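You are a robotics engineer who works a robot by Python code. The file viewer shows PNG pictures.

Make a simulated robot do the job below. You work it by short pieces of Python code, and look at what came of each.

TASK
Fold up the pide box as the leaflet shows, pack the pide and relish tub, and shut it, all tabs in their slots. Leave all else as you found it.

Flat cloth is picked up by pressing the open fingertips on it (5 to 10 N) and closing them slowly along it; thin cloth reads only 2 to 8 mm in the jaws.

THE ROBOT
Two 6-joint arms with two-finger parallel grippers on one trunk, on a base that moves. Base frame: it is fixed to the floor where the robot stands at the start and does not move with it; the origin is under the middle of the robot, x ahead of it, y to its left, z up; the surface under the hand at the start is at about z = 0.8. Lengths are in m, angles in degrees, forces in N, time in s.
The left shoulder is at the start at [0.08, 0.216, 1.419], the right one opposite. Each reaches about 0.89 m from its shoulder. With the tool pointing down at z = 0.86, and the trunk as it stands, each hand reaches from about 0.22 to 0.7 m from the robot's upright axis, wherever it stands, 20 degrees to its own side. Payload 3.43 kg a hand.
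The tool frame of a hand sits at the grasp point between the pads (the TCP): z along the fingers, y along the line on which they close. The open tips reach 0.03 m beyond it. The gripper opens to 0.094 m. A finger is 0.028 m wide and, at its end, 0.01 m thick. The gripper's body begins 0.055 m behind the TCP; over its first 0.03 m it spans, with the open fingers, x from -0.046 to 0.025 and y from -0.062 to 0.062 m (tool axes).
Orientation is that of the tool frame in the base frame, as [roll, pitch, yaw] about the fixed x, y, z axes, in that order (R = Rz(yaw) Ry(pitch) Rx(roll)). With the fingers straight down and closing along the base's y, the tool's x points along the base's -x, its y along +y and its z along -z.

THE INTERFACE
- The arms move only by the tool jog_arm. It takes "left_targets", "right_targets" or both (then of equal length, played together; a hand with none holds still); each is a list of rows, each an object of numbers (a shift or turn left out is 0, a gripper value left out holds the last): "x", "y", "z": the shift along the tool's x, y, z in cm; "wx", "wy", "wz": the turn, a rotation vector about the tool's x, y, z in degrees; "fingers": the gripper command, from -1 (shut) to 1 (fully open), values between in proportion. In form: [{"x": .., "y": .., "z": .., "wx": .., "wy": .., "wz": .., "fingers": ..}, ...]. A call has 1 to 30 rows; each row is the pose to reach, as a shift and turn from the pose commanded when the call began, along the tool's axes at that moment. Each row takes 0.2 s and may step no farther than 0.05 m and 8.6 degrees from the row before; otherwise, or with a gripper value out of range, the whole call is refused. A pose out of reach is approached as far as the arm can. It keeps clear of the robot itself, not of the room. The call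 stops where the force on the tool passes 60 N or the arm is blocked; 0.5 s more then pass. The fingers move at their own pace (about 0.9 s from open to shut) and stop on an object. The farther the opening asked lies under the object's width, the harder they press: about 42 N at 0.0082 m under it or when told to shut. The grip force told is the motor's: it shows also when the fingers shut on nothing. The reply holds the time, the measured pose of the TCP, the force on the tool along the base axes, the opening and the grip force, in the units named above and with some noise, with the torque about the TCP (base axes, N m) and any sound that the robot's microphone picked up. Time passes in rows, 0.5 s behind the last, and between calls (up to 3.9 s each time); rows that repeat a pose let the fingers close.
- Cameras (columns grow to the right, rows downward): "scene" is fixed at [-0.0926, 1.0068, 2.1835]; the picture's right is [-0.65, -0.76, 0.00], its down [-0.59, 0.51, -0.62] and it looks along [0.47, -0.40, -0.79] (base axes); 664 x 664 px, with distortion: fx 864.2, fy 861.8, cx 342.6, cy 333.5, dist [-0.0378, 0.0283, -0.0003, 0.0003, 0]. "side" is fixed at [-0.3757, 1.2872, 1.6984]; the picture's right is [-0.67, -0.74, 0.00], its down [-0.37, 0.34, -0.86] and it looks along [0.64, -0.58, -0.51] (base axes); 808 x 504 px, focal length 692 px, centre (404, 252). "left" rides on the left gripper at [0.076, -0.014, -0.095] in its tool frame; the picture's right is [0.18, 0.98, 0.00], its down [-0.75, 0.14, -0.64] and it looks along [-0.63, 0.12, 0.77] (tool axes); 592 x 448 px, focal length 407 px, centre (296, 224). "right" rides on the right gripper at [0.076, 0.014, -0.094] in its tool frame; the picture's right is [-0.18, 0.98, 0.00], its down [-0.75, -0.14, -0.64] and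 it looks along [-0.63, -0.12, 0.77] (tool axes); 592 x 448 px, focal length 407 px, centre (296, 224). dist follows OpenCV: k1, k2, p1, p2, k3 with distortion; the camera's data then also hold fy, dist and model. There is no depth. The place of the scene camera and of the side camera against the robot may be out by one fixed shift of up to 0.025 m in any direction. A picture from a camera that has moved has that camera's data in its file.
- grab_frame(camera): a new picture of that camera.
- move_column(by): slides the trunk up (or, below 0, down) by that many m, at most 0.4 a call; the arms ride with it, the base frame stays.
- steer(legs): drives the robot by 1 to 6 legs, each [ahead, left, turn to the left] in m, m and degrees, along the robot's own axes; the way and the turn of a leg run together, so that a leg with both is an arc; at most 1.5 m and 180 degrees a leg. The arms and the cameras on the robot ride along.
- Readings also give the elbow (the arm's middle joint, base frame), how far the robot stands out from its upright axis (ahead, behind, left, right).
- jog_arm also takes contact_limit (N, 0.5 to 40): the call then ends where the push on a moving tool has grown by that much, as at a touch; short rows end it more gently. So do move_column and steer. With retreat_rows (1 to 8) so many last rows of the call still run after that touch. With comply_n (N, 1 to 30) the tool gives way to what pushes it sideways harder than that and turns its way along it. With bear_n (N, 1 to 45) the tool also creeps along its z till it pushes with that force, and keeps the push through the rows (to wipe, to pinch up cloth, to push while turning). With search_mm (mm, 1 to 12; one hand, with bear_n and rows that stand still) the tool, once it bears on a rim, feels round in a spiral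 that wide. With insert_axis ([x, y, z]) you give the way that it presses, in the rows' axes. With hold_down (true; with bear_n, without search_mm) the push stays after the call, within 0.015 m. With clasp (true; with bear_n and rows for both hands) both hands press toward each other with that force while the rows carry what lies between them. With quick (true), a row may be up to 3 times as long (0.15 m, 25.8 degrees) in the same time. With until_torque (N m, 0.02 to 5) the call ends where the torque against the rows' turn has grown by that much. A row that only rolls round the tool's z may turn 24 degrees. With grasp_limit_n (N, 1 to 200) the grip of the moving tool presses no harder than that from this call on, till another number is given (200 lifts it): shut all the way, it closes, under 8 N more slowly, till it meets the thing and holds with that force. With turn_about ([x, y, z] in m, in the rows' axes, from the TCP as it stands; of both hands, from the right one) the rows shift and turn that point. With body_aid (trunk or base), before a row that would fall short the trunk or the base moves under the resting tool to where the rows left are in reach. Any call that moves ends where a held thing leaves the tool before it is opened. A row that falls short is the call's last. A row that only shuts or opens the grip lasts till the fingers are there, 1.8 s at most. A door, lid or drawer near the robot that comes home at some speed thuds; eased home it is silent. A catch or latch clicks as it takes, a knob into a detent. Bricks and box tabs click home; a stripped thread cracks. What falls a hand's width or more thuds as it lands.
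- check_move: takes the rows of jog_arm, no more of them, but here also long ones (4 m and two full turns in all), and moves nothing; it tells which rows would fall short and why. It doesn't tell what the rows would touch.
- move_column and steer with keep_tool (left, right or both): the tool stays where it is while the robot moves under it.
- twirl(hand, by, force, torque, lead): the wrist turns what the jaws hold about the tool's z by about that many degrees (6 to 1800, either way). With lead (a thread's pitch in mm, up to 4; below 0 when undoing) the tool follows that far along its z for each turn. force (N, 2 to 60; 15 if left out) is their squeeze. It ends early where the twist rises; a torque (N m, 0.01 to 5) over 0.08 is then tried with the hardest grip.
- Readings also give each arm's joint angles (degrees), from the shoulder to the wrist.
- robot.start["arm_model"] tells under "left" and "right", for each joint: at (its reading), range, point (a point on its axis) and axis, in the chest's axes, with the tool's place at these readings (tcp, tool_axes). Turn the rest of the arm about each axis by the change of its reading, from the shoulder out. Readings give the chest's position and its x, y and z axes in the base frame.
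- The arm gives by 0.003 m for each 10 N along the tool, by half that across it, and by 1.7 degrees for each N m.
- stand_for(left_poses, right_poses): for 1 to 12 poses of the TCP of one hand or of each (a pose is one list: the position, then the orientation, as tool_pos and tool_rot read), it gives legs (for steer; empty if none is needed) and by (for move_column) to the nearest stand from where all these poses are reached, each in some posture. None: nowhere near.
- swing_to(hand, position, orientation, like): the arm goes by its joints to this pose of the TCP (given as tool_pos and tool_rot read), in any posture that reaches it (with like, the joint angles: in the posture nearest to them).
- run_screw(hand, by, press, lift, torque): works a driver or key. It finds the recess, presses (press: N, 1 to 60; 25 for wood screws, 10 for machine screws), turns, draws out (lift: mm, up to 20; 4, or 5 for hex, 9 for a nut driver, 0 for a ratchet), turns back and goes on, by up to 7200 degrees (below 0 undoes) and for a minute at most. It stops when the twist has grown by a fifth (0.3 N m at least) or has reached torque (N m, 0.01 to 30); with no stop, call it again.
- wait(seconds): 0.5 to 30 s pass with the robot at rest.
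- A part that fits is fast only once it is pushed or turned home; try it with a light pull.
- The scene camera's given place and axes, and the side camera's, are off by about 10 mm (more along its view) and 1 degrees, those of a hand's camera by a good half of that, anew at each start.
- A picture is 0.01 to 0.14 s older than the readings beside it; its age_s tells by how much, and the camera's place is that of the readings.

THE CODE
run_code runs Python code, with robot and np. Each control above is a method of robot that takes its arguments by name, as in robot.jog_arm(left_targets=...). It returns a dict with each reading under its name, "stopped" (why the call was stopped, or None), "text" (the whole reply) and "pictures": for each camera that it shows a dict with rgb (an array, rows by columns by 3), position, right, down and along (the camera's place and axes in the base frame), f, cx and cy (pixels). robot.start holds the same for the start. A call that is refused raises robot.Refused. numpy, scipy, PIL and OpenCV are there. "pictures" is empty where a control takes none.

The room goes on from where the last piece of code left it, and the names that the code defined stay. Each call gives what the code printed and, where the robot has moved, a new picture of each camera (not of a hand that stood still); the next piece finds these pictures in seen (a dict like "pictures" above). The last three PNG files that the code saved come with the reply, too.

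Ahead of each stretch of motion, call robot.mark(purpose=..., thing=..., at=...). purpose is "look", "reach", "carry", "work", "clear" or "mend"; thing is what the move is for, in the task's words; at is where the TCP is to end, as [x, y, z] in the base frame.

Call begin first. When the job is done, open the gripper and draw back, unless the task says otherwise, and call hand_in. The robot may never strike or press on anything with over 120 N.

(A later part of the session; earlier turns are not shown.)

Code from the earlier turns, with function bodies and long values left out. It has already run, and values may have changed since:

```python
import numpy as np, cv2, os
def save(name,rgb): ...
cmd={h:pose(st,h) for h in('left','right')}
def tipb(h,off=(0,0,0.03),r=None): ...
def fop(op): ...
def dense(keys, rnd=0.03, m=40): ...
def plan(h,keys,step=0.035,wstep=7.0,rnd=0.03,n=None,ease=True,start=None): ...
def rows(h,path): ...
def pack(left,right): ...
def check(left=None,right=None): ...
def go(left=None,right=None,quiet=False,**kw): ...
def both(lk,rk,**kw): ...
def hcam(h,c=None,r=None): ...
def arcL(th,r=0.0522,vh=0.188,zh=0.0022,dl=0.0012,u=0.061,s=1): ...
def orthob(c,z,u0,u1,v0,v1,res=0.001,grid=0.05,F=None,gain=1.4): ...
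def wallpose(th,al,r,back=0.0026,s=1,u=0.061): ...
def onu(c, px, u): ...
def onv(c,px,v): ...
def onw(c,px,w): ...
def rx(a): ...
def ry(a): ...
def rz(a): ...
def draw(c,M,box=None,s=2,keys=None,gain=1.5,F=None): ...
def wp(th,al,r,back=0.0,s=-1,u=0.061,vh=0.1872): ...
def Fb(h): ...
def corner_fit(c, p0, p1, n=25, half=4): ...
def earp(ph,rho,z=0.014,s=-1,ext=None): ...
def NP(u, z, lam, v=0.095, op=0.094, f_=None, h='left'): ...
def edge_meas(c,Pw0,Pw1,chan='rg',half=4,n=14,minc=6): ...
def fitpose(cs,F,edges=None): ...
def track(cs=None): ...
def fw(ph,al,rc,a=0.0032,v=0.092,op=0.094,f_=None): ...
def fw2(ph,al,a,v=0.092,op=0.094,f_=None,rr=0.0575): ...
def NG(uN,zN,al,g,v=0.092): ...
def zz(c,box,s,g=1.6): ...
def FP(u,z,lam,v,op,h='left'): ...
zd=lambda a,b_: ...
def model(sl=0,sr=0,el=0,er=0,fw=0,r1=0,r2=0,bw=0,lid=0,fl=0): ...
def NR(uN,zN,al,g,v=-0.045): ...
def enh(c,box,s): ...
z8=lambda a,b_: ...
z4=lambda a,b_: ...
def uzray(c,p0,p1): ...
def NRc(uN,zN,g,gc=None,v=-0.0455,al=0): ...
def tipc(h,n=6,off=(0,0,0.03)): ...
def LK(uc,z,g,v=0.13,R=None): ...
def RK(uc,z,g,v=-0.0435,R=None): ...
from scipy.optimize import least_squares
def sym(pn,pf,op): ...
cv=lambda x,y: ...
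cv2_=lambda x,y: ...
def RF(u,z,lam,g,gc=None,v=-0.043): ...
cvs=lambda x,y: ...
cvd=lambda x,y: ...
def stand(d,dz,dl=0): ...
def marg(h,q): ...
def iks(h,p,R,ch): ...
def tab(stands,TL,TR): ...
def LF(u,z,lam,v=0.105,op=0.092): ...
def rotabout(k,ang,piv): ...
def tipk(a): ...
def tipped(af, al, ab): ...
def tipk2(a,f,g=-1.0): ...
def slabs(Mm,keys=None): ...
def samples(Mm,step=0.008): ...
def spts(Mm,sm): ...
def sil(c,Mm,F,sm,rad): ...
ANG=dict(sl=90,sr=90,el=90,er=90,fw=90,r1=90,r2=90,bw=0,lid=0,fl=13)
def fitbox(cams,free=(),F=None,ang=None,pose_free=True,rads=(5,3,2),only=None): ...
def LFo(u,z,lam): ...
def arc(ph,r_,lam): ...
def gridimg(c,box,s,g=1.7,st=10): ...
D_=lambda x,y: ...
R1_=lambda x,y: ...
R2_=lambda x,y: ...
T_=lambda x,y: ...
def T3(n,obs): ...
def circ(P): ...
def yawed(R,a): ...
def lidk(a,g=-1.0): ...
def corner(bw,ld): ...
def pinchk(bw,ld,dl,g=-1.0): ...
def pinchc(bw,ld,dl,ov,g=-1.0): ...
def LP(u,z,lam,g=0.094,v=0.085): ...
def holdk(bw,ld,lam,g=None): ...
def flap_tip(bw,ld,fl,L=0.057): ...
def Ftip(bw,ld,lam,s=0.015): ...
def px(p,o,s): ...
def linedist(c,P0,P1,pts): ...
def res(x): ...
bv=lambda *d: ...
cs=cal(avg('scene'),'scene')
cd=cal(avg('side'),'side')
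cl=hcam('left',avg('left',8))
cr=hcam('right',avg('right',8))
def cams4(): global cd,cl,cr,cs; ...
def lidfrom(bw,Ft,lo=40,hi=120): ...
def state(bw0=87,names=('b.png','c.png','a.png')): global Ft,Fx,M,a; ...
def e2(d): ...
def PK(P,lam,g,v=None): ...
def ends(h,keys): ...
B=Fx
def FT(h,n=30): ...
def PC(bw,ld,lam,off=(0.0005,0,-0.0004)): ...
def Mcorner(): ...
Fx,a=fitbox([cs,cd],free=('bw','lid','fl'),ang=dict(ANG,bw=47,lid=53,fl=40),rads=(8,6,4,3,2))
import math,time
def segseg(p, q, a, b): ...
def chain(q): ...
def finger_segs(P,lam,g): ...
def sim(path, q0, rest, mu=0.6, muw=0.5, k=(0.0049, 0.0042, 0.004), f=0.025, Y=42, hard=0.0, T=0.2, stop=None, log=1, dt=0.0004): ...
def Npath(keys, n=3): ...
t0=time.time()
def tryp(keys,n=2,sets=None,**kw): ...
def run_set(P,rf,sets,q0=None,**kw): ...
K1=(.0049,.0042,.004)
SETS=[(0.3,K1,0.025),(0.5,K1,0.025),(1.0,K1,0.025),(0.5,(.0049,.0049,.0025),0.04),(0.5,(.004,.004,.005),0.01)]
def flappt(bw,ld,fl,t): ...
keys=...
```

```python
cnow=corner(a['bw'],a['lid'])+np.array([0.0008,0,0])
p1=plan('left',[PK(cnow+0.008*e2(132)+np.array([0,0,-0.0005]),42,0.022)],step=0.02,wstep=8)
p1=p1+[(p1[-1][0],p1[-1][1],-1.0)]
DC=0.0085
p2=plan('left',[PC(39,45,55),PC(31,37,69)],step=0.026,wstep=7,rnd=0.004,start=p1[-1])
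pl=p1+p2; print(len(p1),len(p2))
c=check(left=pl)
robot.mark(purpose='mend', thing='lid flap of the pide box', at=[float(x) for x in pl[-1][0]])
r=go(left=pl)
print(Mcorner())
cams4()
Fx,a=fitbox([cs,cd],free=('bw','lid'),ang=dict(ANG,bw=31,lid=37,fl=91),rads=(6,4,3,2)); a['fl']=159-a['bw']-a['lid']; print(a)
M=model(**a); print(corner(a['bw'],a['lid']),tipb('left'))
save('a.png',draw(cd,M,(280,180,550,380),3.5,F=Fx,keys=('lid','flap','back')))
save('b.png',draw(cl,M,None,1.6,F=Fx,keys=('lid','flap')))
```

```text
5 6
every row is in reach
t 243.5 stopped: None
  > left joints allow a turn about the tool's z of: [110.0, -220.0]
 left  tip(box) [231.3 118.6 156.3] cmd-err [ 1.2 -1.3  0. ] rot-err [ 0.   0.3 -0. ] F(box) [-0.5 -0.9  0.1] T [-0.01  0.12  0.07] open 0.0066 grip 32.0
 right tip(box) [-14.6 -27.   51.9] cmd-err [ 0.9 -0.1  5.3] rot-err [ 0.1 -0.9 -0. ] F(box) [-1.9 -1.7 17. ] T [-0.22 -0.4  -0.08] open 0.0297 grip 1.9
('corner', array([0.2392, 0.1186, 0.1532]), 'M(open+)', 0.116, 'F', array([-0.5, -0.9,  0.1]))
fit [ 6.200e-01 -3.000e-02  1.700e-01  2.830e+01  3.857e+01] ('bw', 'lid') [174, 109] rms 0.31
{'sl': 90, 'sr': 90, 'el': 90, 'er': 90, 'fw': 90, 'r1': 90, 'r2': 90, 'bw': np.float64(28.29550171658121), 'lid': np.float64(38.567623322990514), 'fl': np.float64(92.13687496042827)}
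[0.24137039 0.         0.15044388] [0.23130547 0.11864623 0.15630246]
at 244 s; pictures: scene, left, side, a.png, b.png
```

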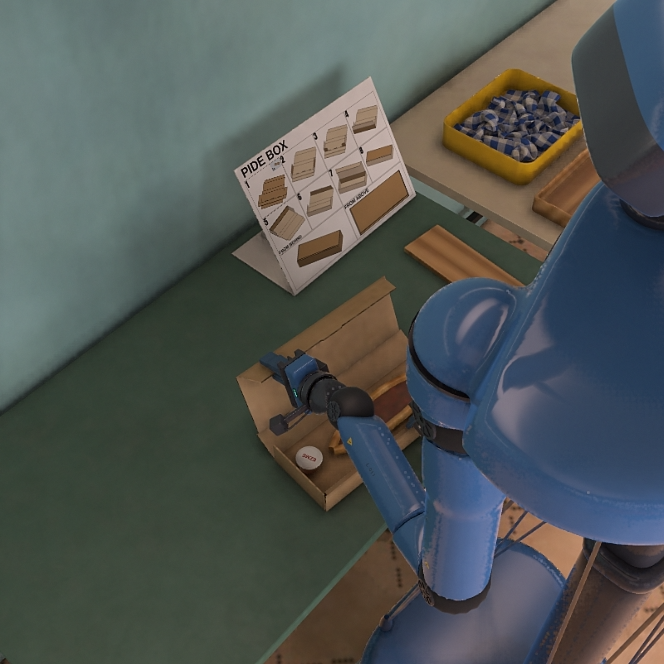

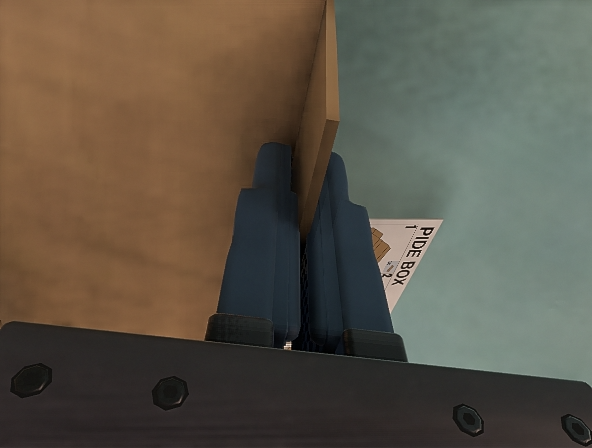

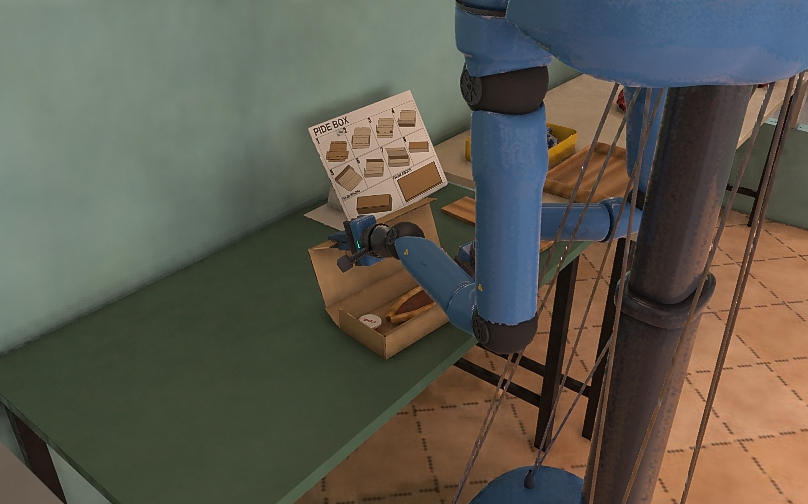

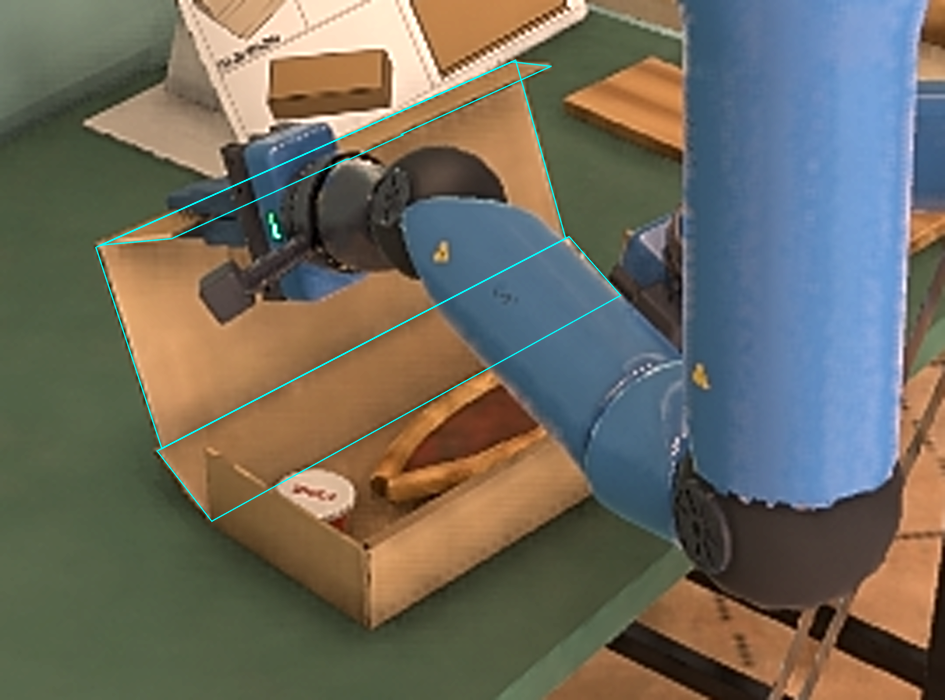

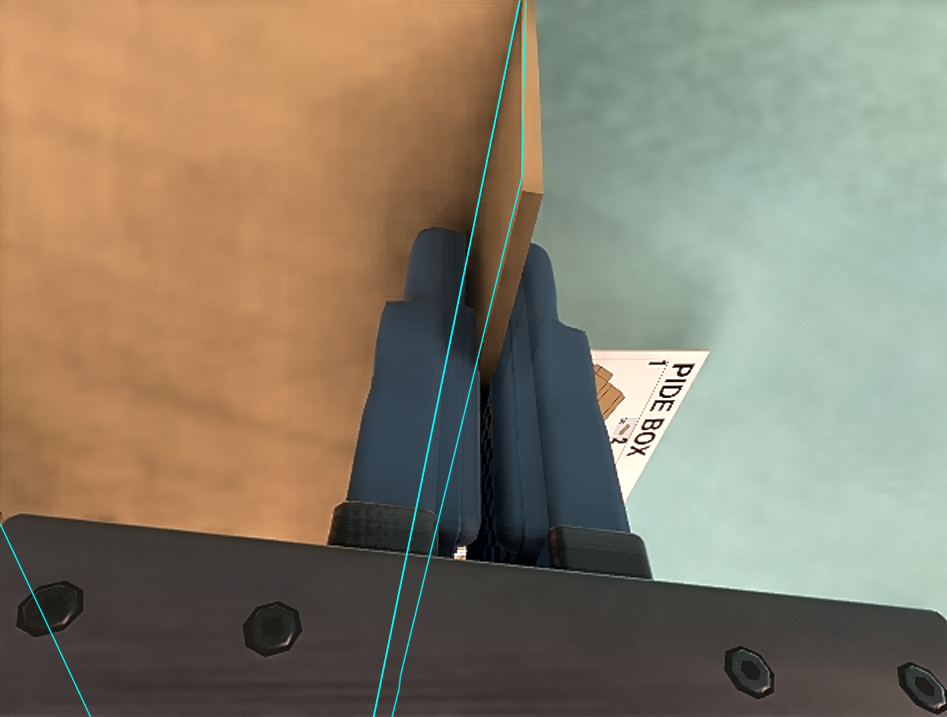

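```python
def NK(u,z,lam,g,v=None):
    return PK((u+g/2*np.cos(np.radians(lam)),0,z+g/2*np.sin(np.radians(lam))),lam,g,v)
VP=0.113
ks=[PK((0.205,0,0.166),65,0.05),PK((0.15,0,0.185),55,0.08),NK(0.088,0.185,44,0.08),NK(0.090,0.218,34,0.065),NK(0.125,0.214,27,0.05)]
pl=plan('left',ks,step=0.03,wstep=7,rnd=0.012); print(len(pl))
for p_ in pl:
    h_=(p_[2]+1)*0.0235; print(np.round(B.b(p_[0]+p_[1]@np.array([0,-h_,0.03])),3),np.round(B.b(p_[0]+p_[1]@np.array([0,h_,0.03])),3))
c=check(left=pl)
if 'every row is in reach' in c['text']:
    robot.mark(purpose='reach', thing='lid flap of the pide box', at=[float(x) for x in pl[-1][0]])
    r=go(left=pl,grasp_limit_n=200)
    cams4()
    Fx,a=fitbox([cs,cd],free=('bw','lid','fl'),ang=dict(ANG,bw=46,lid=52,fl=55),rads=(8,6,4,3,2)); print(a)
    M=model(**a); print(corner(a['bw'],a['lid']),tipb('left',(0,-0.025,0.03)))
    save('a.png',draw(cd,M,(310,180,550,380),4,F=Fx,keys=('lid','flap','back')))
    save('b.png',draw(cl,M,None,1.6,F=Fx,keys=('lid','flap')))
```

```text
9
[0.221 0.118 0.153] [0.226 0.118 0.165]
[0.2   0.114 0.146] [0.217 0.114 0.183]
[0.168 0.113 0.146] [0.198 0.113 0.201]
[0.133 0.113 0.152] [0.176 0.113 0.216]
[0.106 0.113 0.17 ] [0.158 0.113 0.23 ]
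[0.089 0.113 0.191] [0.146 0.113 0.243]
[0.091 0.113 0.212] [0.146 0.113 0.251]
[0.115 0.113 0.215] [0.162 0.113 0.242]
[0.125 0.113 0.214] [0.17  0.113 0.237]
every row is in reach
t 245.8 stopped: None
  > left joints allow a turn about the tool's z of: [90.0, -250.0]
 left  tip(box) [147.2 113.7 224.2] cmd-err [-0.1  0.7 -1.2] rot-err [ 0.  -0.   0.1] F(box) [ 1.5 -0.1 -0.3] T [-0.   -0.01 -0.01] open 0.0503 grip 0.0
 right tip(box) [-14.6 -27.   51.8] cmd-err [ 0.9 -0.1  5.2] rot-err [ 0.1 -0.9 -0. ] F(box) [-2.5 -1.8 16.7] T [-0.24 -0.38 -0.09] open 0.0297 grip 2.1
fit [ 0.72 -0.12  0.22 35.52 42.42 43.34] ('bw', 'lid', 'fl') [106, 89] rms 0.47
{'sl': 90, 'sr': 90, 'el': 90, 'er': 90, 'fw': 90, 'r1': 90, 'r2': 90, 'bw': np.float64(35.52387832882139), 'lid': np.float64(42.42381337705776), 'fl': np.float64(43.336324134155575)}
[0.21325059 0.         0.16423106] [0.12493799 0.1137178  0.21282004]
at 246 s; pictures: scene, left, side, a.png, b.png
```

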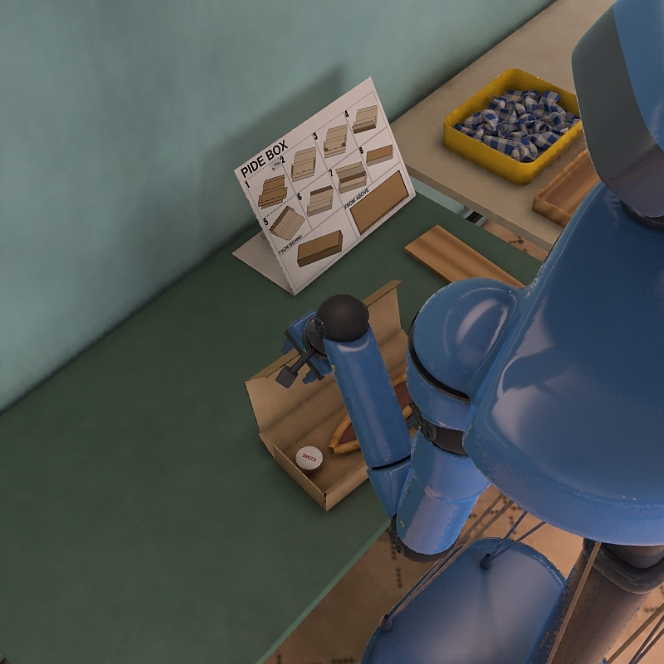

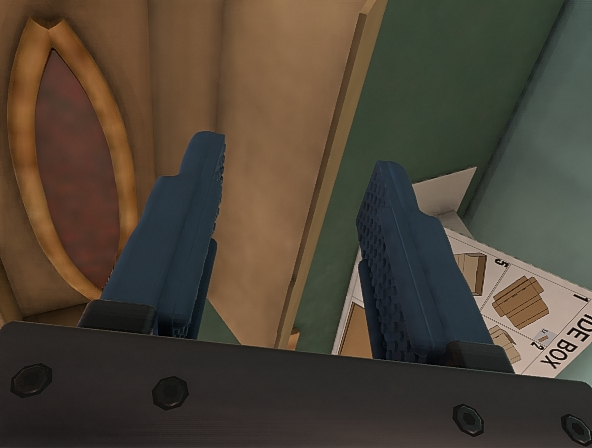

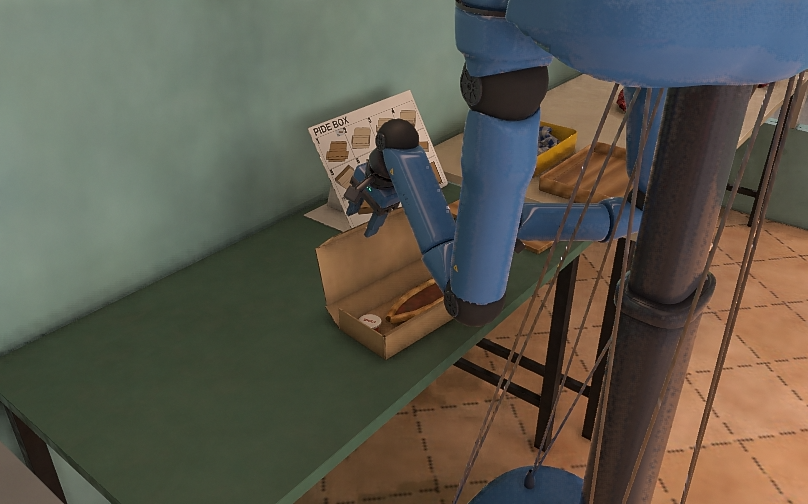

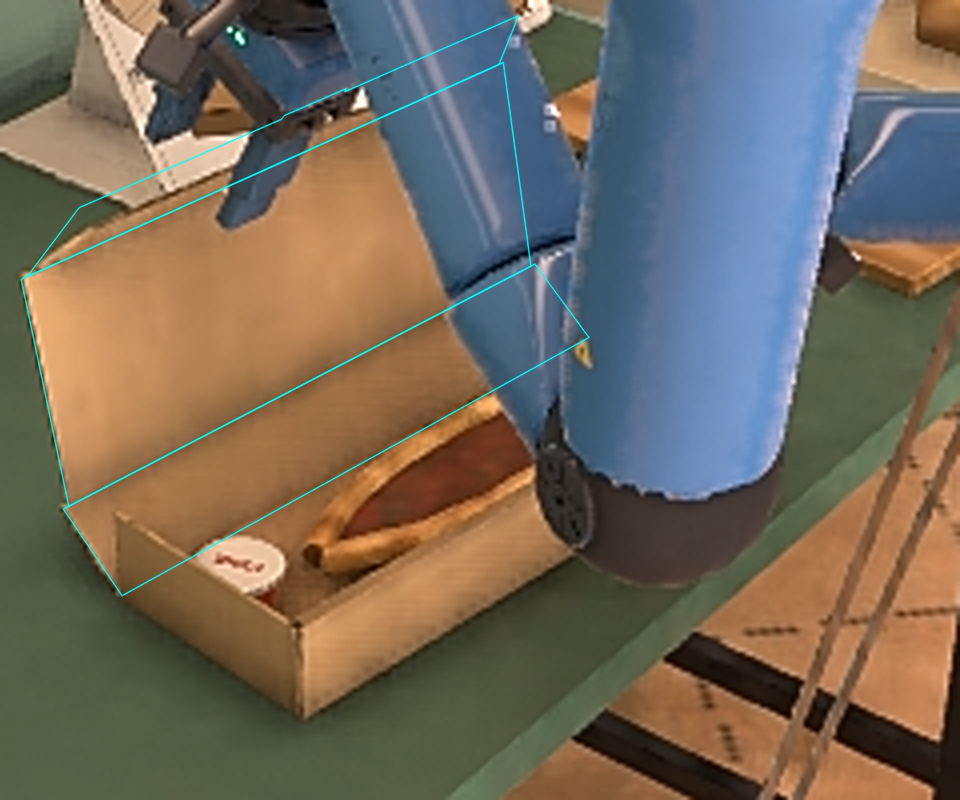

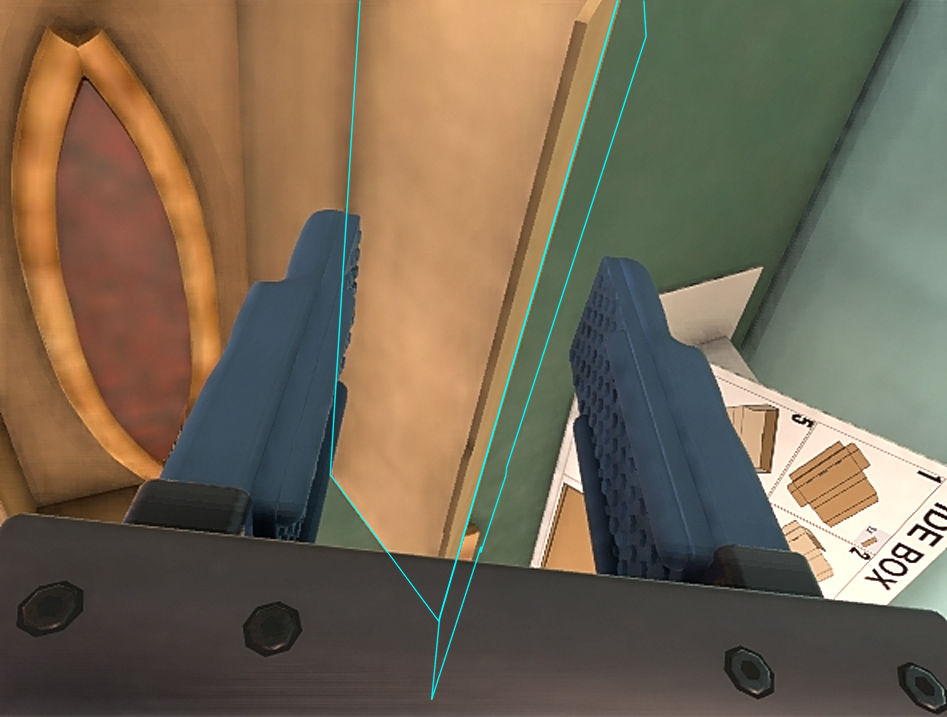

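```python
Lp=[px((578,30),(0,0),1.6),px((447,550),(0,0),1.6)]
def res(x):
    M=model(**dict(a,fl=x[0])); return linedist(cl,M['flap'][1],M['flap'][2],Lp)
print('flap now',least_squares(res,[55]).x)
KK=np.array([.0049,.0041,.0026]); FF=np.array([.028,.028,.015]); YY=np.array([46,50.5,39.])
def run2(P,rf,mu,muw,kk=KK,ff=FF,q0=None,log=0):
    return sim(P,q0 or (48,53,rf),(43,45.5,rf-5.8),mu=mu,muw=muw,k=kk,f=ff,Y=YY,log=log)
def summ(o):
    zs=[x[2].imag for x in o]; i=next((i for i,z in enumerate(zs) if z<0.061),len(o)-1); e=o[-1]
    return 'entry',np.round(o[i][0]),'tip %.4f %.4f'%(o[i][2].real,o[i][2].imag),'| end',np.round(e[0]),'c %.4f %.4f tip %.4f %.4f'%(e[1].real,e[1].imag,e[2].real,e[2].imag),'max lid,fl',np.round(np.max([x[0] for x in o],0)[1:]),[('LF'[kk[0]-1]+['Ni','No','Fi','Fo','W','R','O','B'][kk[1]]) for kk in e[3]]
def Fkey(u,z,lam,g): return (u-g*math.cos(math.radians(lam)),z-g*math.sin(math.radians(lam)),lam,g)
rf=40
st=[(48,53,rf,.036),(54,64,rf+2,.036),(58,78,rf+8,.036),(54,92,62,.038),(52,101,70,.04)]
keys=[flappt(*s)+(22,0.05) for s in st]; keys[0]=(keys[0][0]+0.004,keys[0][1]+0.008,24,0.05)
keys+=[(0.026,0.071,22,0.047),Fkey(0.060,0.083,22,0.05),Fkey(0.050,0.074,22,0.062),Fkey(0.044,0.066,22,0.062)]
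print(np.round(keys,4))
o=run2(Npath(keys,2),rf,0.5,0.6,log=1)
for mu,muw,kk in ((0.25,0.6,KK),(0.5,0.6,KK),(1.0,1.0,KK),(0.5,0.6,KK*[1,0.85,1.3]),(0.35,0.6,KK*[1,0.85,1.3]),(0.5,0.6,KK*[1.1,1.1,0.8])):
    print(mu,muw,*summ(run2(Npath(keys,3),rf,mu,muw,kk)))
```

```text
flap now [57.98015694]
[[ 1.292e-01  2.049e-01  2.400e+01  5.000e-02]
 [ 7.770e-02  1.775e-01  2.200e+01  5.000e-02]
 [ 3.900e-02  1.402e-01  2.200e+01  5.000e-02]
 [ 2.960e-02  1.047e-01  2.200e+01  5.000e-02]
 [ 2.710e-02  8.010e-02  2.200e+01  5.000e-02]
 [ 2.600e-02  7.100e-02  2.200e+01  4.700e-02]
 [ 1.360e-02  6.430e-02  2.200e+01  5.000e-02]
 [-7.500e-03  5.080e-02  2.200e+01  6.200e-02]
 [-1.350e-02  4.280e-02  2.200e+01  6.200e-02]]
1 [48.8 61.8 41.6] c 0.1305 0.1677 tip 0.0823 0.1932 {'FNo': (0.8, np.float64(0.36))}
2 [53.2 66.8 42.8] c 0.1077 0.1613 tip 0.0556 0.1774 {'FNo': (0.8, np.float64(0.2))}
3 [55.2 73.4 46.8] c 0.0899 0.1513 tip 0.0356 0.1558 {'FNo': (1.1, np.float64(0.21))}
4 [60.  77.8 47.3] c 0.0705 0.1394 tip 0.0162 0.1347 {'FNo': (1.1, np.float64(0.05))}
5 [59.5 83.1 55.9] c 0.0639 0.1308 tip 0.0122 0.1135 {'FNo': (1.8, np.float64(0.21))}
6 [59.  89.6 60.8] c 0.0564 0.1191 tip 0.0090 0.0923 {'FNi': (2.6, np.float64(0.21))}
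7 [58.5 94.  65.7] c 0.0524 0.1109 tip 0.0096 0.0771 {'FNi': (3.0, np.float64(0.15))}
8 [57.6 99.4 67.5] c 0.0488 0.1012 tip 0.0099 0.0630 {'FNi': (3.2, np.float64(0.13))}
9 [ 57.3 101.5  67.5] c 0.0476 0.0973 tip 0.0099 0.0579 {'FNi': (3.2, np.float64(0.13))}
10 [ 57.1 103.4  67.5] c 0.0463 0.0935 tip 0.0099 0.0529 {'FNi': (3.2, np.float64(0.13))}
11 [ 58.3 102.8  65. ] c 0.0449 0.0928 tip 0.0071 0.0535 {'LFi': (3.8, np.float64(-0.4)), 'FNi': (0.3, -0.5), 'FW': (3.1, np.float64(0.56))}
12 [ 60.4 102.9  67.2] c 0.0415 0.0890 tip 0.0068 0.0469 {'LFi': (5.4, -0.5), 'FW': (4.7, 0.6)}
13 [ 63.4 103.2  70. ] c 0.0369 0.0830 tip 0.0070 0.0375 {'LFi': (4.4, -0.5), 'FW': (3.9, 0.6)}
14 [ 66.2 103.6  71.8] c 0.0329 0.0772 tip 0.0070 0.0292 {'LFi': (3.8, -0.5), 'FW': (3.4, 0.6)}
15 [ 68.1 104.2  72.5] c 0.0303 0.0723 tip 0.0071 0.0230 {'LFi': (3.5, -0.5), 'FW': (3.1, 0.6)}
16 [ 69.3 105.3  72.2] c 0.0286 0.0674 tip 0.0072 0.0172 {'LFi': (3.1, -0.5), 'FW': (2.7, 0.6)}
0.25 0.6 entry [ 57. 103.  63.] tip 0.0068 0.0589 | end [ 60. 113.  64.] c 0.0369 0.0668 tip 0.0072 0.0211 max lid,fl [113.  64.] ['LFi', 'FW']
0.5 0.6 entry [ 57. 101.  67.] tip 0.0096 0.0594 | end [ 70. 105.  72.] c 0.0284 0.0674 tip 0.0072 0.0172 max lid,fl [105.  73.] ['LFi', 'FW']
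1.0 1.0 entry [ 57. 100.  69.] tip 0.0112 0.0603 | end [73. 99. 78.] c 0.0255 0.0731 tip 0.0070 0.0218 max lid,fl [103.  78.] ['LFi', 'LFo', 'FW']
0.5 0.6 entry [ 52. 108.  57.] tip 0.0070 0.0589 | end [ 55. 118.  58.] c 0.0422 0.0663 tip 0.0069 0.0247 max lid,fl [118.  58.] ['LFi', 'FW']
0.35 0.6 entry [ 56. 107.  47.] tip -0.0017 0.0601 | end [ 68. 106.  20.] c 0.0297 0.0676 tip -0.0232 0.0545 max lid,fl [116.  51.] ['LFi', 'FNi', 'FR', 'FO']
0.5 0.6 entry [60. 97. 74.] tip 0.0130 0.0597 | end [ 76. 100.  79.] c 0.0224 0.0677 tip 0.0072 0.0153 max lid,fl [100.  79.] ['LFi', 'FW']
at 246 s; pictures: none, as the robot has not moved
```

```python
cnow=corner(a['bw'],a['lid'])+np.array([0.0007,0,0])
p1=plan('left',[PK((0.178,0,0.205),26,0.07),PK(cnow+0.007*e2(114),25,0.058)],step=0.028,wstep=7,rnd=0.01)
p1=p1+[(p1[-1][0],p1[-1][1],-1.0)]
DC=0.009
p2=plan('left',[PC(43,48,25),PC(50,54,25)],step=0.026,wstep=7,rnd=0.004,start=p1[-1])
pl=p1+p2; print(len(p1),len(p2))
for p_ in pl:
    h_=(p_[2]+1)*0.0235; print(np.round(B.b(p_[0]+p_[1]@np.array([0,-h_,0.03])),3),np.round(B.b(p_[0]+p_[1]@np.array([0,h_,0.03])),3))
c=check(left=pl)
if 'every row is in reach' in c['text']:
    robot.mark(purpose='mend', thing='lid flap of the pide box', at=[float(x) for x in pl[-1][0]])
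    r=go(left=pl,grasp_limit_n=25)
    print(Mcorner())
    cams4()
    Fx,a=fitbox([cs,cd],free=('bw','lid','fl'),ang=dict(ANG,bw=50,lid=54,fl=11),rads=(6,4,3,2)); print(a)
    M=model(**a); print(corner(a['bw'],a['lid']),tipb('left'))
    save('a.png',draw(cd,M,(310,180,550,380),4,F=Fx,keys=('lid','flap','back')))
    save('b.png',draw(cl,M,None,1.6,F=Fx,keys=('lid','flap')))
```

```text
6 4
[0.131 0.113 0.207] [0.181 0.113 0.232]
[0.144 0.113 0.192] [0.205 0.113 0.222]
[0.161 0.113 0.178] [0.22  0.113 0.206]
[0.179 0.113 0.163] [0.233 0.113 0.189]
[0.185 0.113 0.158] [0.237 0.113 0.183]
[0.211 0.113 0.171] [0.211 0.113 0.171]
[0.199 0.113 0.174] [0.199 0.113 0.174]
[0.175 0.113 0.18 ] [0.175 0.113 0.18 ]
[0.149 0.113 0.181] [0.149 0.113 0.181]
[0.141 0.113 0.181] [0.141 0.113 0.181]
every row is in reach
t 250.3 stopped: None
  > left joints allow a turn about the tool's z of: [90.0, -240.0]
 left  tip(box) [141.9 115.3 182. ] cmd-err [1.2 2.3 0.5] rot-err [-0.1 -0.1 -0. ] F(box) [0.4 3.1 0.1] T [-0.11 -0.13 -0.03] open 0.0065 grip 31.4
 right tip(box) [-14.8 -27.   51.8] cmd-err [0.7 0.  5.2] rot-err [ 0.1 -0.9 -0.1] F(box) [-3.  -2.5 15.6] T [-0.23 -0.43 -0.08] open 0.0297 grip 1.5
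('corner', array([0.1457, 0.1152, 0.1739]), 'M(open+)', -0.109, 'F', array([0.4, 3.1, 0.1]))
fit [6.100e-01 1.000e-02 2.400e-01 4.957e+01 5.416e+01 1.214e+01] ('bw', 'lid', 'fl') [98, 100] rms 0.31
{'sl': 90, 'sr': 90, 'el': 90, 'er': 90, 'fw': 90, 'r1': 90, 'r2': 90, 'bw': np.float64(49.56676341994938), 'lid': np.float64(54.1633649785889), 'fl': np.float64(12.13680185075436)}
[0.1448959  0.         0.17358021] [0.14188054 0.11525043 0.18203298]
at 250 s; pictures: scene, left, side, a.png, b.png
```

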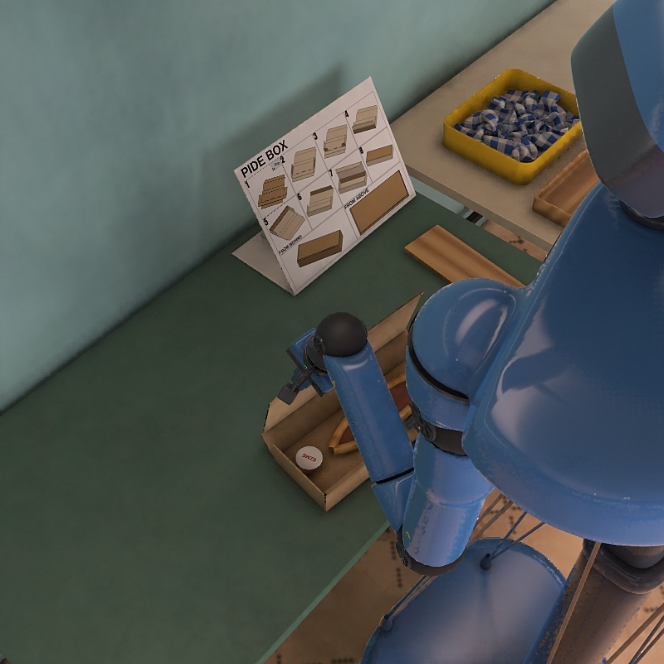

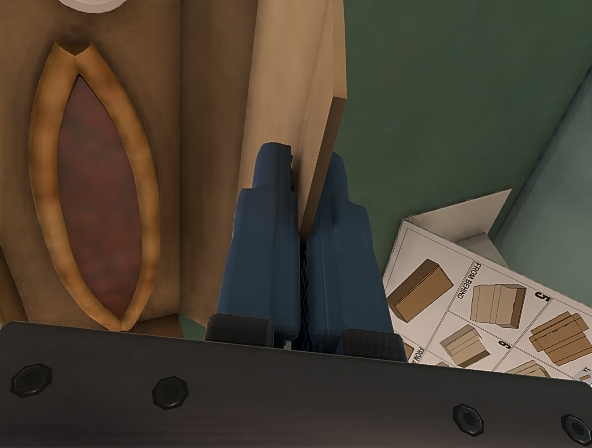

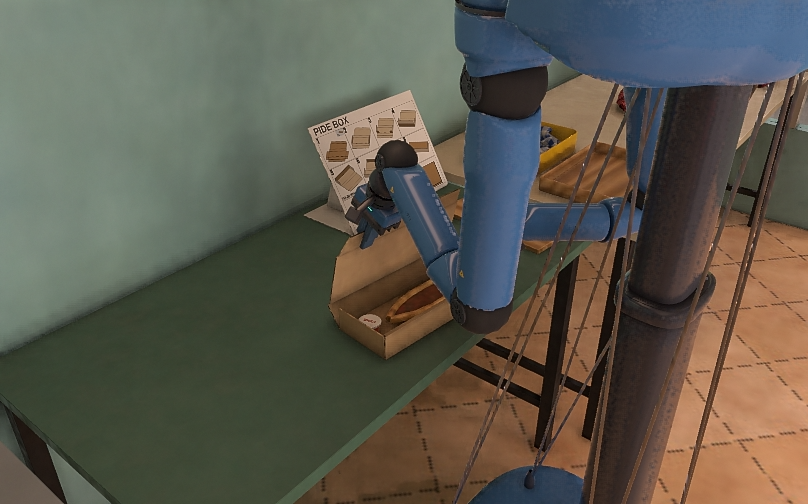

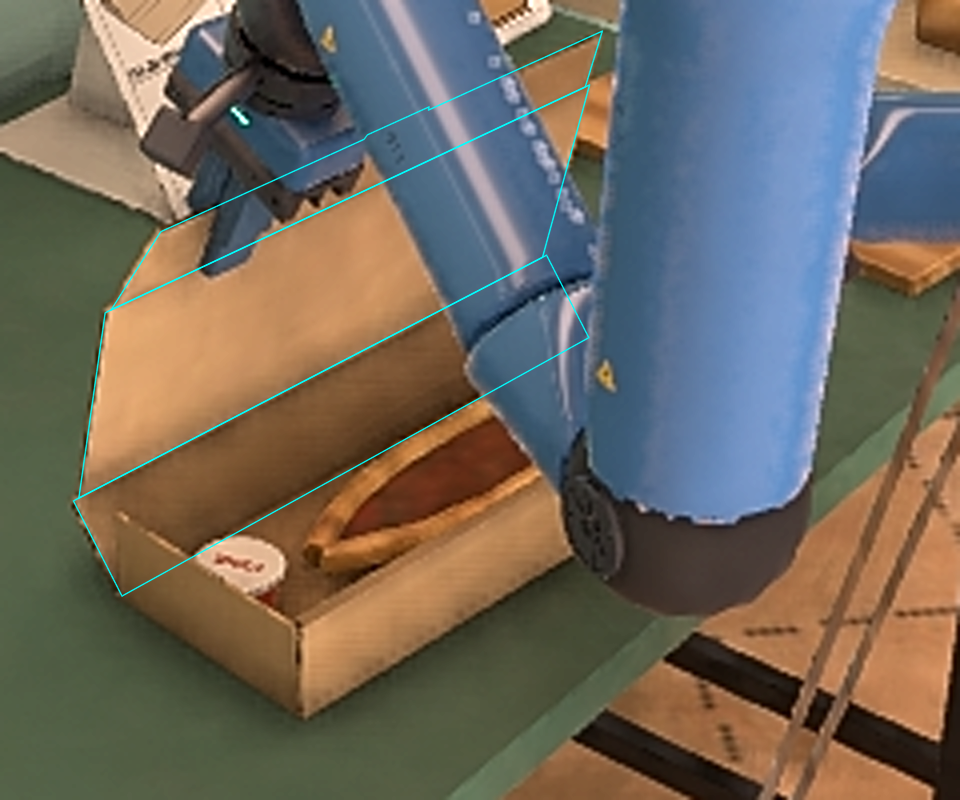

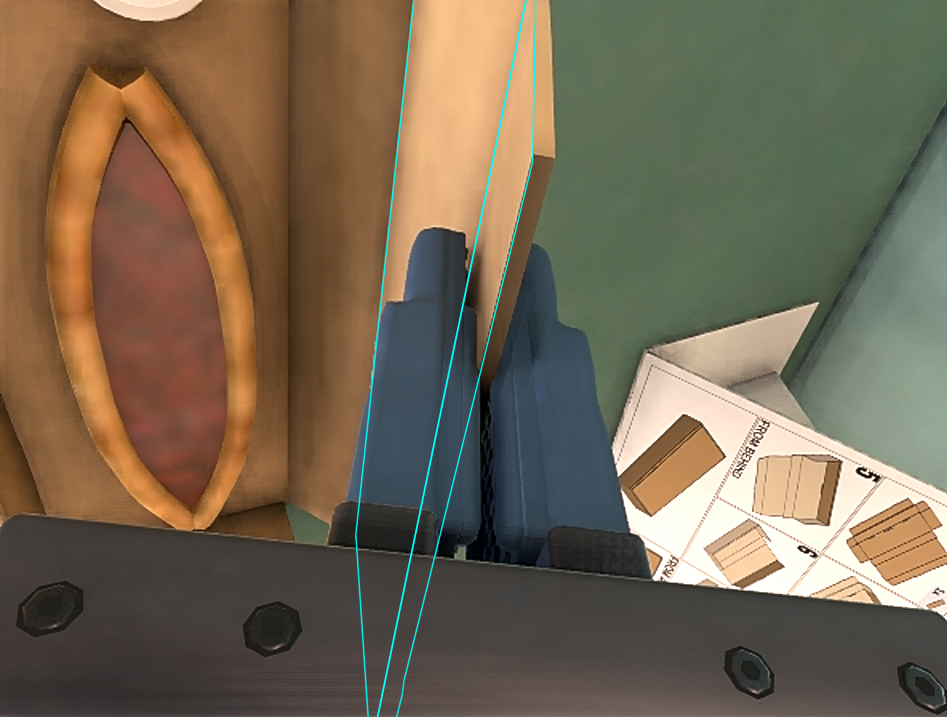

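```python
p0,Rl=cmd['left']
p1=[(p0,Rl,fop(0.060))]
ks=[NK(0.091,0.190,26,0.06),NK(0.092,0.221,27,0.055),NK(0.126,0.213,26,0.05)]
pl=p1+plan('left',ks,step=0.026,wstep=7,rnd=0.012,start=p1[-1]); print(len(pl))
for p_ in pl:
    h_=(p_[2]+1)*0.0235; print(np.round(B.b(p_[0]+p_[1]@np.array([0,-h_,0.03])),3),np.round(B.b(p_[0]+p_[1]@np.array([0,h_,0.03])),3))
c=check(left=pl)
if 'every row is in reach' in c['text']:
    robot.mark(purpose='reach', thing='lid flap of the pide box', at=[float(x) for x in pl[-1][0]])
    r=go(left=pl,grasp_limit_n=200)
    cams4()
    Fx,a=fitbox([cs,cd],free=('bw','lid','fl'),ang=dict(ANG,bw=48,lid=53,fl=43),rads=(8,6,4,3,2)); print(a)
    M=model(**a); print(corner(a['bw'],a['lid']),tipb('left',(0,-0.025,0.03)))
    save('a.png',draw(cd,M,(310,180,550,380),4,F=Fx,keys=('lid','flap','back')))
    save('b.png',draw(cl,M,None,1.6,F=Fx,keys=('lid','flap')))
```

```text
6
[0.113 0.113 0.169] [0.168 0.113 0.194]
[0.105 0.113 0.176] [0.16  0.113 0.202]
[0.092 0.113 0.194] [0.145 0.113 0.22 ]
[0.095 0.113 0.217] [0.144 0.113 0.242]
[0.118 0.113 0.215] [0.164 0.113 0.238]
[0.126 0.113 0.213] [0.171 0.113 0.235]
every row is in reach
t 253.8 stopped: None
  > left joints allow a turn about the tool's z of: [90.0, -250.0]
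 left  tip(box) [149.4 114.9 224.3] cmd-err [1.  1.9 0.4] rot-err [-0.1  0.1 -0. ] F(box) [-0.5 -0.1  1.2] T [-0.01  0.01 -0.02] open 0.0495 grip 0.2
 right tip(box) [-14.7 -26.9  51.8] cmd-err [0.8 0.  5.2] rot-err [ 0.1 -0.9 -0. ] F(box) [-3.  -2.  15.7] T [-0.27 -0.4  -0.09] open 0.0296 grip 1.2
fit [2.800e-01 5.100e-01 1.000e-02 5.199e+01 4.944e+01 4.143e+01] ('bw', 'lid', 'fl') [110, 164] rms 0.33
{'sl': 90, 'sr': 90, 'el': 90, 'er': 90, 'fw': 90, 'r1': 90, 'r2': 90, 'bw': np.float64(51.98669273911661), 'lid': np.float64(49.440595893097246), 'fl': np.float64(41.42743615879141)}
[0.14822636 0.         0.17625149] [0.12695951 0.11485561 0.21339328]
at 254 s; pictures: scene, left, side, a.png, b.png
```

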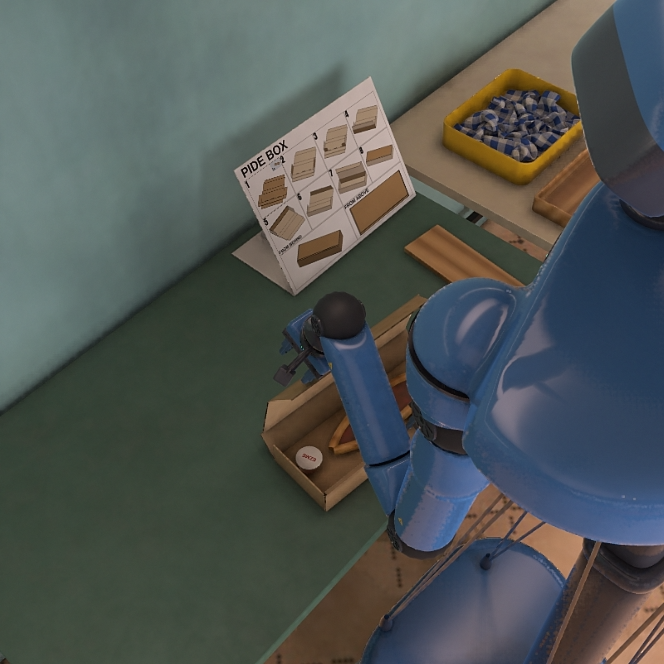

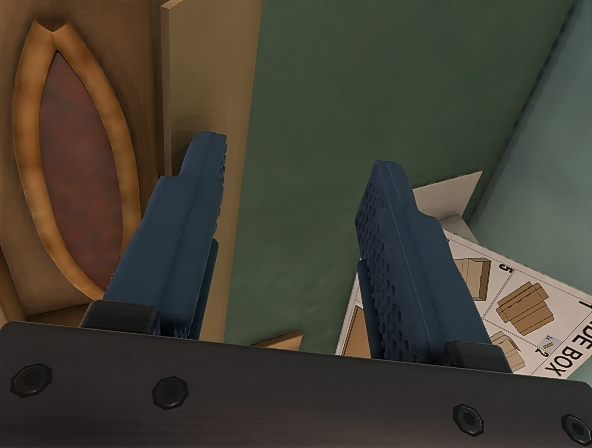

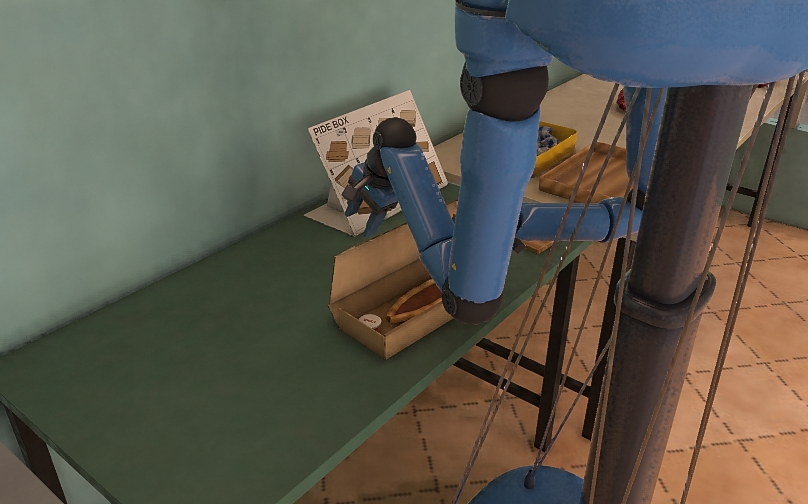

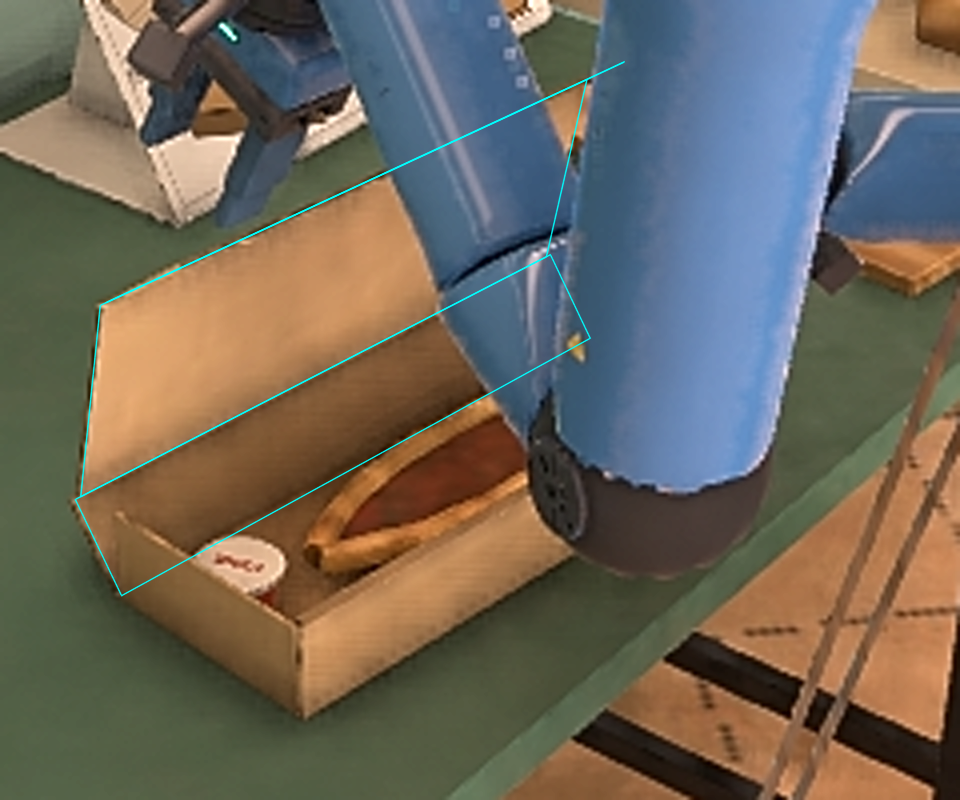

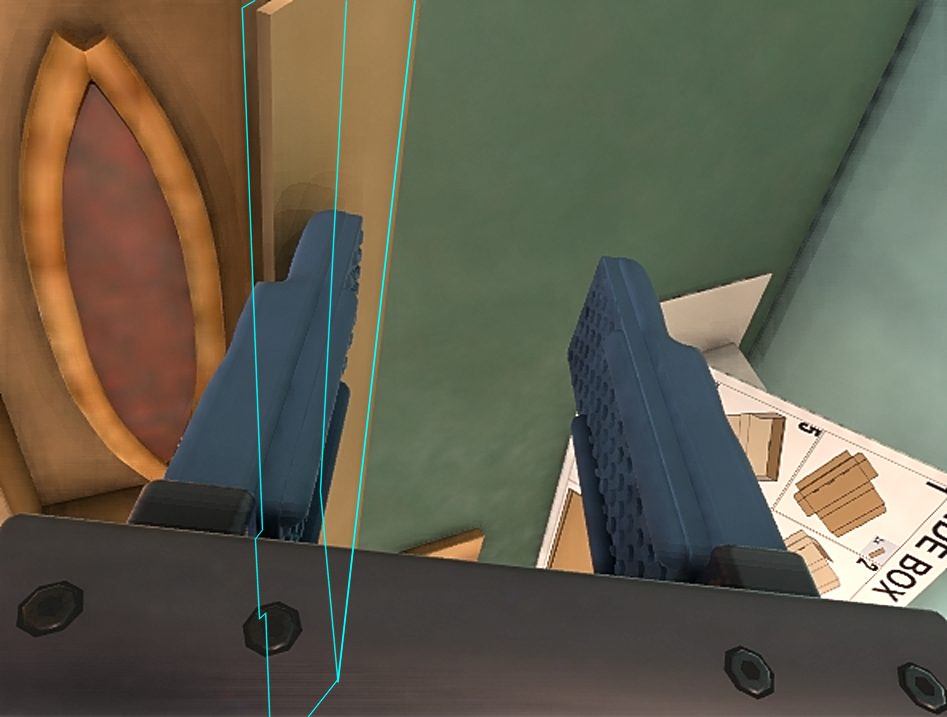

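```python
rf=40
for name,keys in (('a',[(0.127,0.2134,26,0.05),(0.119,0.2005,25,0.05),(0.0777,0.1775,23,0.05),(0.039,0.140,22,0.05),(0.031,0.1047,22,0.05),(0.030,0.082,22,0.05),(0.029,0.073,22,0.05)]),
                  ('b',[(0.127,0.2134,26,0.05),(0.117,0.2015,25,0.05),(0.074,0.179,23,0.05),(0.034,0.142,22,0.05),(0.026,0.108,22,0.05),(0.028,0.084,22,0.05),(0.028,0.073,22,0.05)]),
                  ('c',[(0.127,0.2134,26,0.05),(0.117,0.2015,25,0.05),(0.072,0.180,23,0.05),(0.030,0.142,22,0.05),(0.020,0.108,22,0.05),(0.026,0.084,22,0.05),(0.027,0.073,22,0.05)])):
    print(name)
    for mu,muw,kk in ((0.25,0.6,KK),(0.5,0.6,KK),(1.0,1.0,KK),(0.5,0.6,KK*[1,0.85,1.3]),(0.35,0.6,KK*[1,0.85,1.3]),(0.5,0.6,KK*[1.1,1.1,0.8])):
        o=run2(Npath(keys,3),rf,mu,muw,kk,q0=(50,51.5,40)); e=o[-1]
        print(mu,*summ(o),'t',round(abs(e[1]-(keys[-1][0]+1j*keys[-1][1])),4))
```

```text
a
0.25 entry [ 55. 105.  58.] tip 0.0053 0.0599 | end [ 48. 113.  48.] c 0.0529 0.0863 tip 0.0053 0.0597 max lid,fl [113.  59.] ['FNi', 'FNo', 'FW', 'FR'] t 0.0273
0.5 entry [ 55. 103.  69.] tip 0.0130 0.0582 | end [ 55. 104.  70.] c 0.0492 0.0957 tip 0.0130 0.0549 max lid,fl [104.  70.] ['FNi'] t 0.0304
1.0 entry [ 50. 105.  71.] tip 0.0182 0.0613 | end [ 50. 105.  71.] c 0.0561 0.1005 tip 0.0182 0.0613 max lid,fl [105.  75.] ['LFi', 'FNi'] t 0.0386
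0.5 entry [ 51. 108.  58.] tip 0.0091 0.0605 | end [ 50. 110.  58.] c 0.0521 0.0906 tip 0.0091 0.0571 max lid,fl [110.  58.] ['FNi'] t 0.029
0.35 entry [ 56. 107.  47.] tip -0.0018 0.0602 | end [ 53. 113.  35.] c 0.0460 0.0786 tip -0.0048 0.0589 max lid,fl [113.  50.] ['FNi', 'FNo', 'FR', 'FO'] t 0.0179
0.5 entry [59. 97. 80.] tip 0.0176 0.0585 | end [59. 98. 80.] c 0.0470 0.1011 tip 0.0177 0.0552 max lid,fl [98. 80.] ['FNi'] t 0.0334
b
0.25 entry [ 56. 102.  68.] tip 0.0112 0.0590 | end [ 56. 103.  69.] c 0.0483 0.0953 tip 0.0117 0.0549 max lid,fl [103.  69.] ['FNi'] t 0.0301
0.5 entry [ 57. 100.  71.] tip 0.0136 0.0604 | end [ 56. 102.  72.] c 0.0492 0.0980 tip 0.0140 0.0564 max lid,fl [102.  72.] ['FNi'] t 0.0328
1.0 entry [ 51. 105.  69.] tip 0.0171 0.0616 | end [ 51. 105.  69.] c 0.0557 0.1001 tip 0.0171 0.0616 max lid,fl [105.  74.] ['LFi', 'FNi'] t 0.0388
0.5 entry [ 51. 108.  60.] tip 0.0107 0.0584 | end [ 51. 108.  60.] c 0.0528 0.0930 tip 0.0107 0.0584 max lid,fl [108.  60.] ['FNi'] t 0.0319
0.35 entry [ 55. 109.  44.] tip -0.0023 0.0600 | end [ 52. 113.  36.] c 0.0469 0.0797 tip -0.0037 0.0593 max lid,fl [113.  50.] ['FNi', 'FNo', 'FR', 'FO'] t 0.02
0.5 entry [62. 94. 82.] tip 0.0172 0.0595 | end [62. 96. 83.] c 0.0450 0.1026 tip 0.0179 0.0554 max lid,fl [96. 83.] ['FNi'] t 0.0342
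c
0.25 entry [58. 99. 71.] tip 0.0128 0.0610 | end [ 57. 101.  72.] c 0.0486 0.0986 tip 0.0136 0.0569 max lid,fl [101.  72.] ['FNi'] t 0.0335
0.5 entry [ 57. 100.  70.] tip 0.0119 0.0604 | end [ 57. 102.  71.] c 0.0483 0.0976 tip 0.0127 0.0563 max lid,fl [102.  71.] ['FNi'] t 0.0326
1.0 entry [ 51. 105.  68.] tip 0.0161 0.0620 | end [ 51. 105.  68.] c 0.0555 0.0996 tip 0.0161 0.0620 max lid,fl [105.  73.] ['LFi', 'FNi'] t 0.039
0.5 entry [ 51. 108.  61.] tip 0.0103 0.0588 | end [ 51. 108.  61.] c 0.0523 0.0935 tip 0.0103 0.0588 max lid,fl [108.  61.] ['FNi'] t 0.0326
0.35 entry [ 55. 107.  50.] tip 0.0004 0.0600 | end [ 50. 113.  42.] c 0.0495 0.0831 tip 0.0003 0.0597 max lid,fl [113.  52.] ['FNi', 'FNo', 'FR', 'FO'] t 0.0247
0.5 entry [63. 93. 82.] tip 0.0166 0.0606 | end [62. 95. 83.] c 0.0449 0.1035 tip 0.0175 0.0564 max lid,fl [95. 83.] ['LFi', 'FNi'] t 0.0354
at 254 s; pictures: none, as the robot has not moved
```

```python
OFF=np.array([-0.0005,-0.001])
keys=[(0.118,0.201,25,0.05),(0.075,0.1785,23,0.05),(0.036,0.141,22,0.05),(0.028,0.107,22,0.05),(0.029,0.081,22,0.05)]
ks=[NK(k[0]+OFF[0],k[1]+OFF[1],k[2],k[3]) for k in keys]
pl=plan('left',ks,step=0.018,rnd=0.012); print(len(pl))
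for p_ in pl: print(np.round(B.b(p_[0]+p_[1]@np.array([0,-0.025,0.03])),4))
c=check(left=pl)
if 'every row is in reach' in c['text']:
    robot.mark(purpose='work', thing='lid flap into the pide box', at=[float(x) for x in pl[-1][0]])
    r=go(left=pl)
    cams4()
    Fx,a=fitbox([cs,cd],free=('bw',),ang=dict(ANG,bw=57,lid=98,fl=69),rads=(6,4,3,2)); print(a)
    M=model(**a); print(corner(a['bw'],a['lid']),tipb('left',(0,-0.025,0.03)))
    save('a.png',zz(cd,(300,220,480,370),5,1.6))
    save('b.png',draw(cl,M,None,1.6,F=Fx,keys=('lid','flap','rim')))
    save('c.png',draw(cr,M,None,1.6,F=Fx,keys=('lid','flap','rim')))
```

```text
11
[0.121  0.113  0.2054]
[0.1067 0.113  0.1943]
[0.0905 0.113  0.1859]
[0.0748 0.113  0.1767]
[0.0613 0.113  0.1648]
[0.0483 0.113  0.1523]
[0.0367 0.113  0.1387]
[0.0312 0.113  0.1217]
[0.0281 0.113  0.1041]
[0.0283 0.113  0.0863]
[0.0285 0.113  0.08  ]
every row is in reach
t 256.5 stopped: None
  > left joints allow a turn about the tool's z of: [100.0, -240.0]
 left  tip(box) [ 50.4 113.6  88.9] cmd-err [-1.2  0.6 -0.5] rot-err [ 0. -0. -0.] F(box) [-2.6 -1.   1.3] T [-0.06  0.01  0.05] open 0.05 grip 1.6
 right tip(box) [-14.9 -26.9  51.7] cmd-err [0.6 0.  5.1] rot-err [ 0.1 -0.9 -0. ] F(box) [-2.  -1.5 15.5] T [-0.23 -0.41 -0.1 ] open 0.0297 grip 2.1
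fit [1.600e-01 3.300e-01 3.000e-02 5.731e+01] ('bw',) [139, 103] rms 0.26
{'sl': 90, 'sr': 90, 'el': 90, 'er': 90, 'fw': 90, 'r1': 90, 'r2': 90, 'bw': np.float64(57.30512002565563), 'lid': 98, 'fl': 69}
[0.05001765 0.         0.10494769] [0.02726734 0.11360434 0.07951932]
at 257 s; pictures: scene, left, side, a.png, b.png, c.png
```

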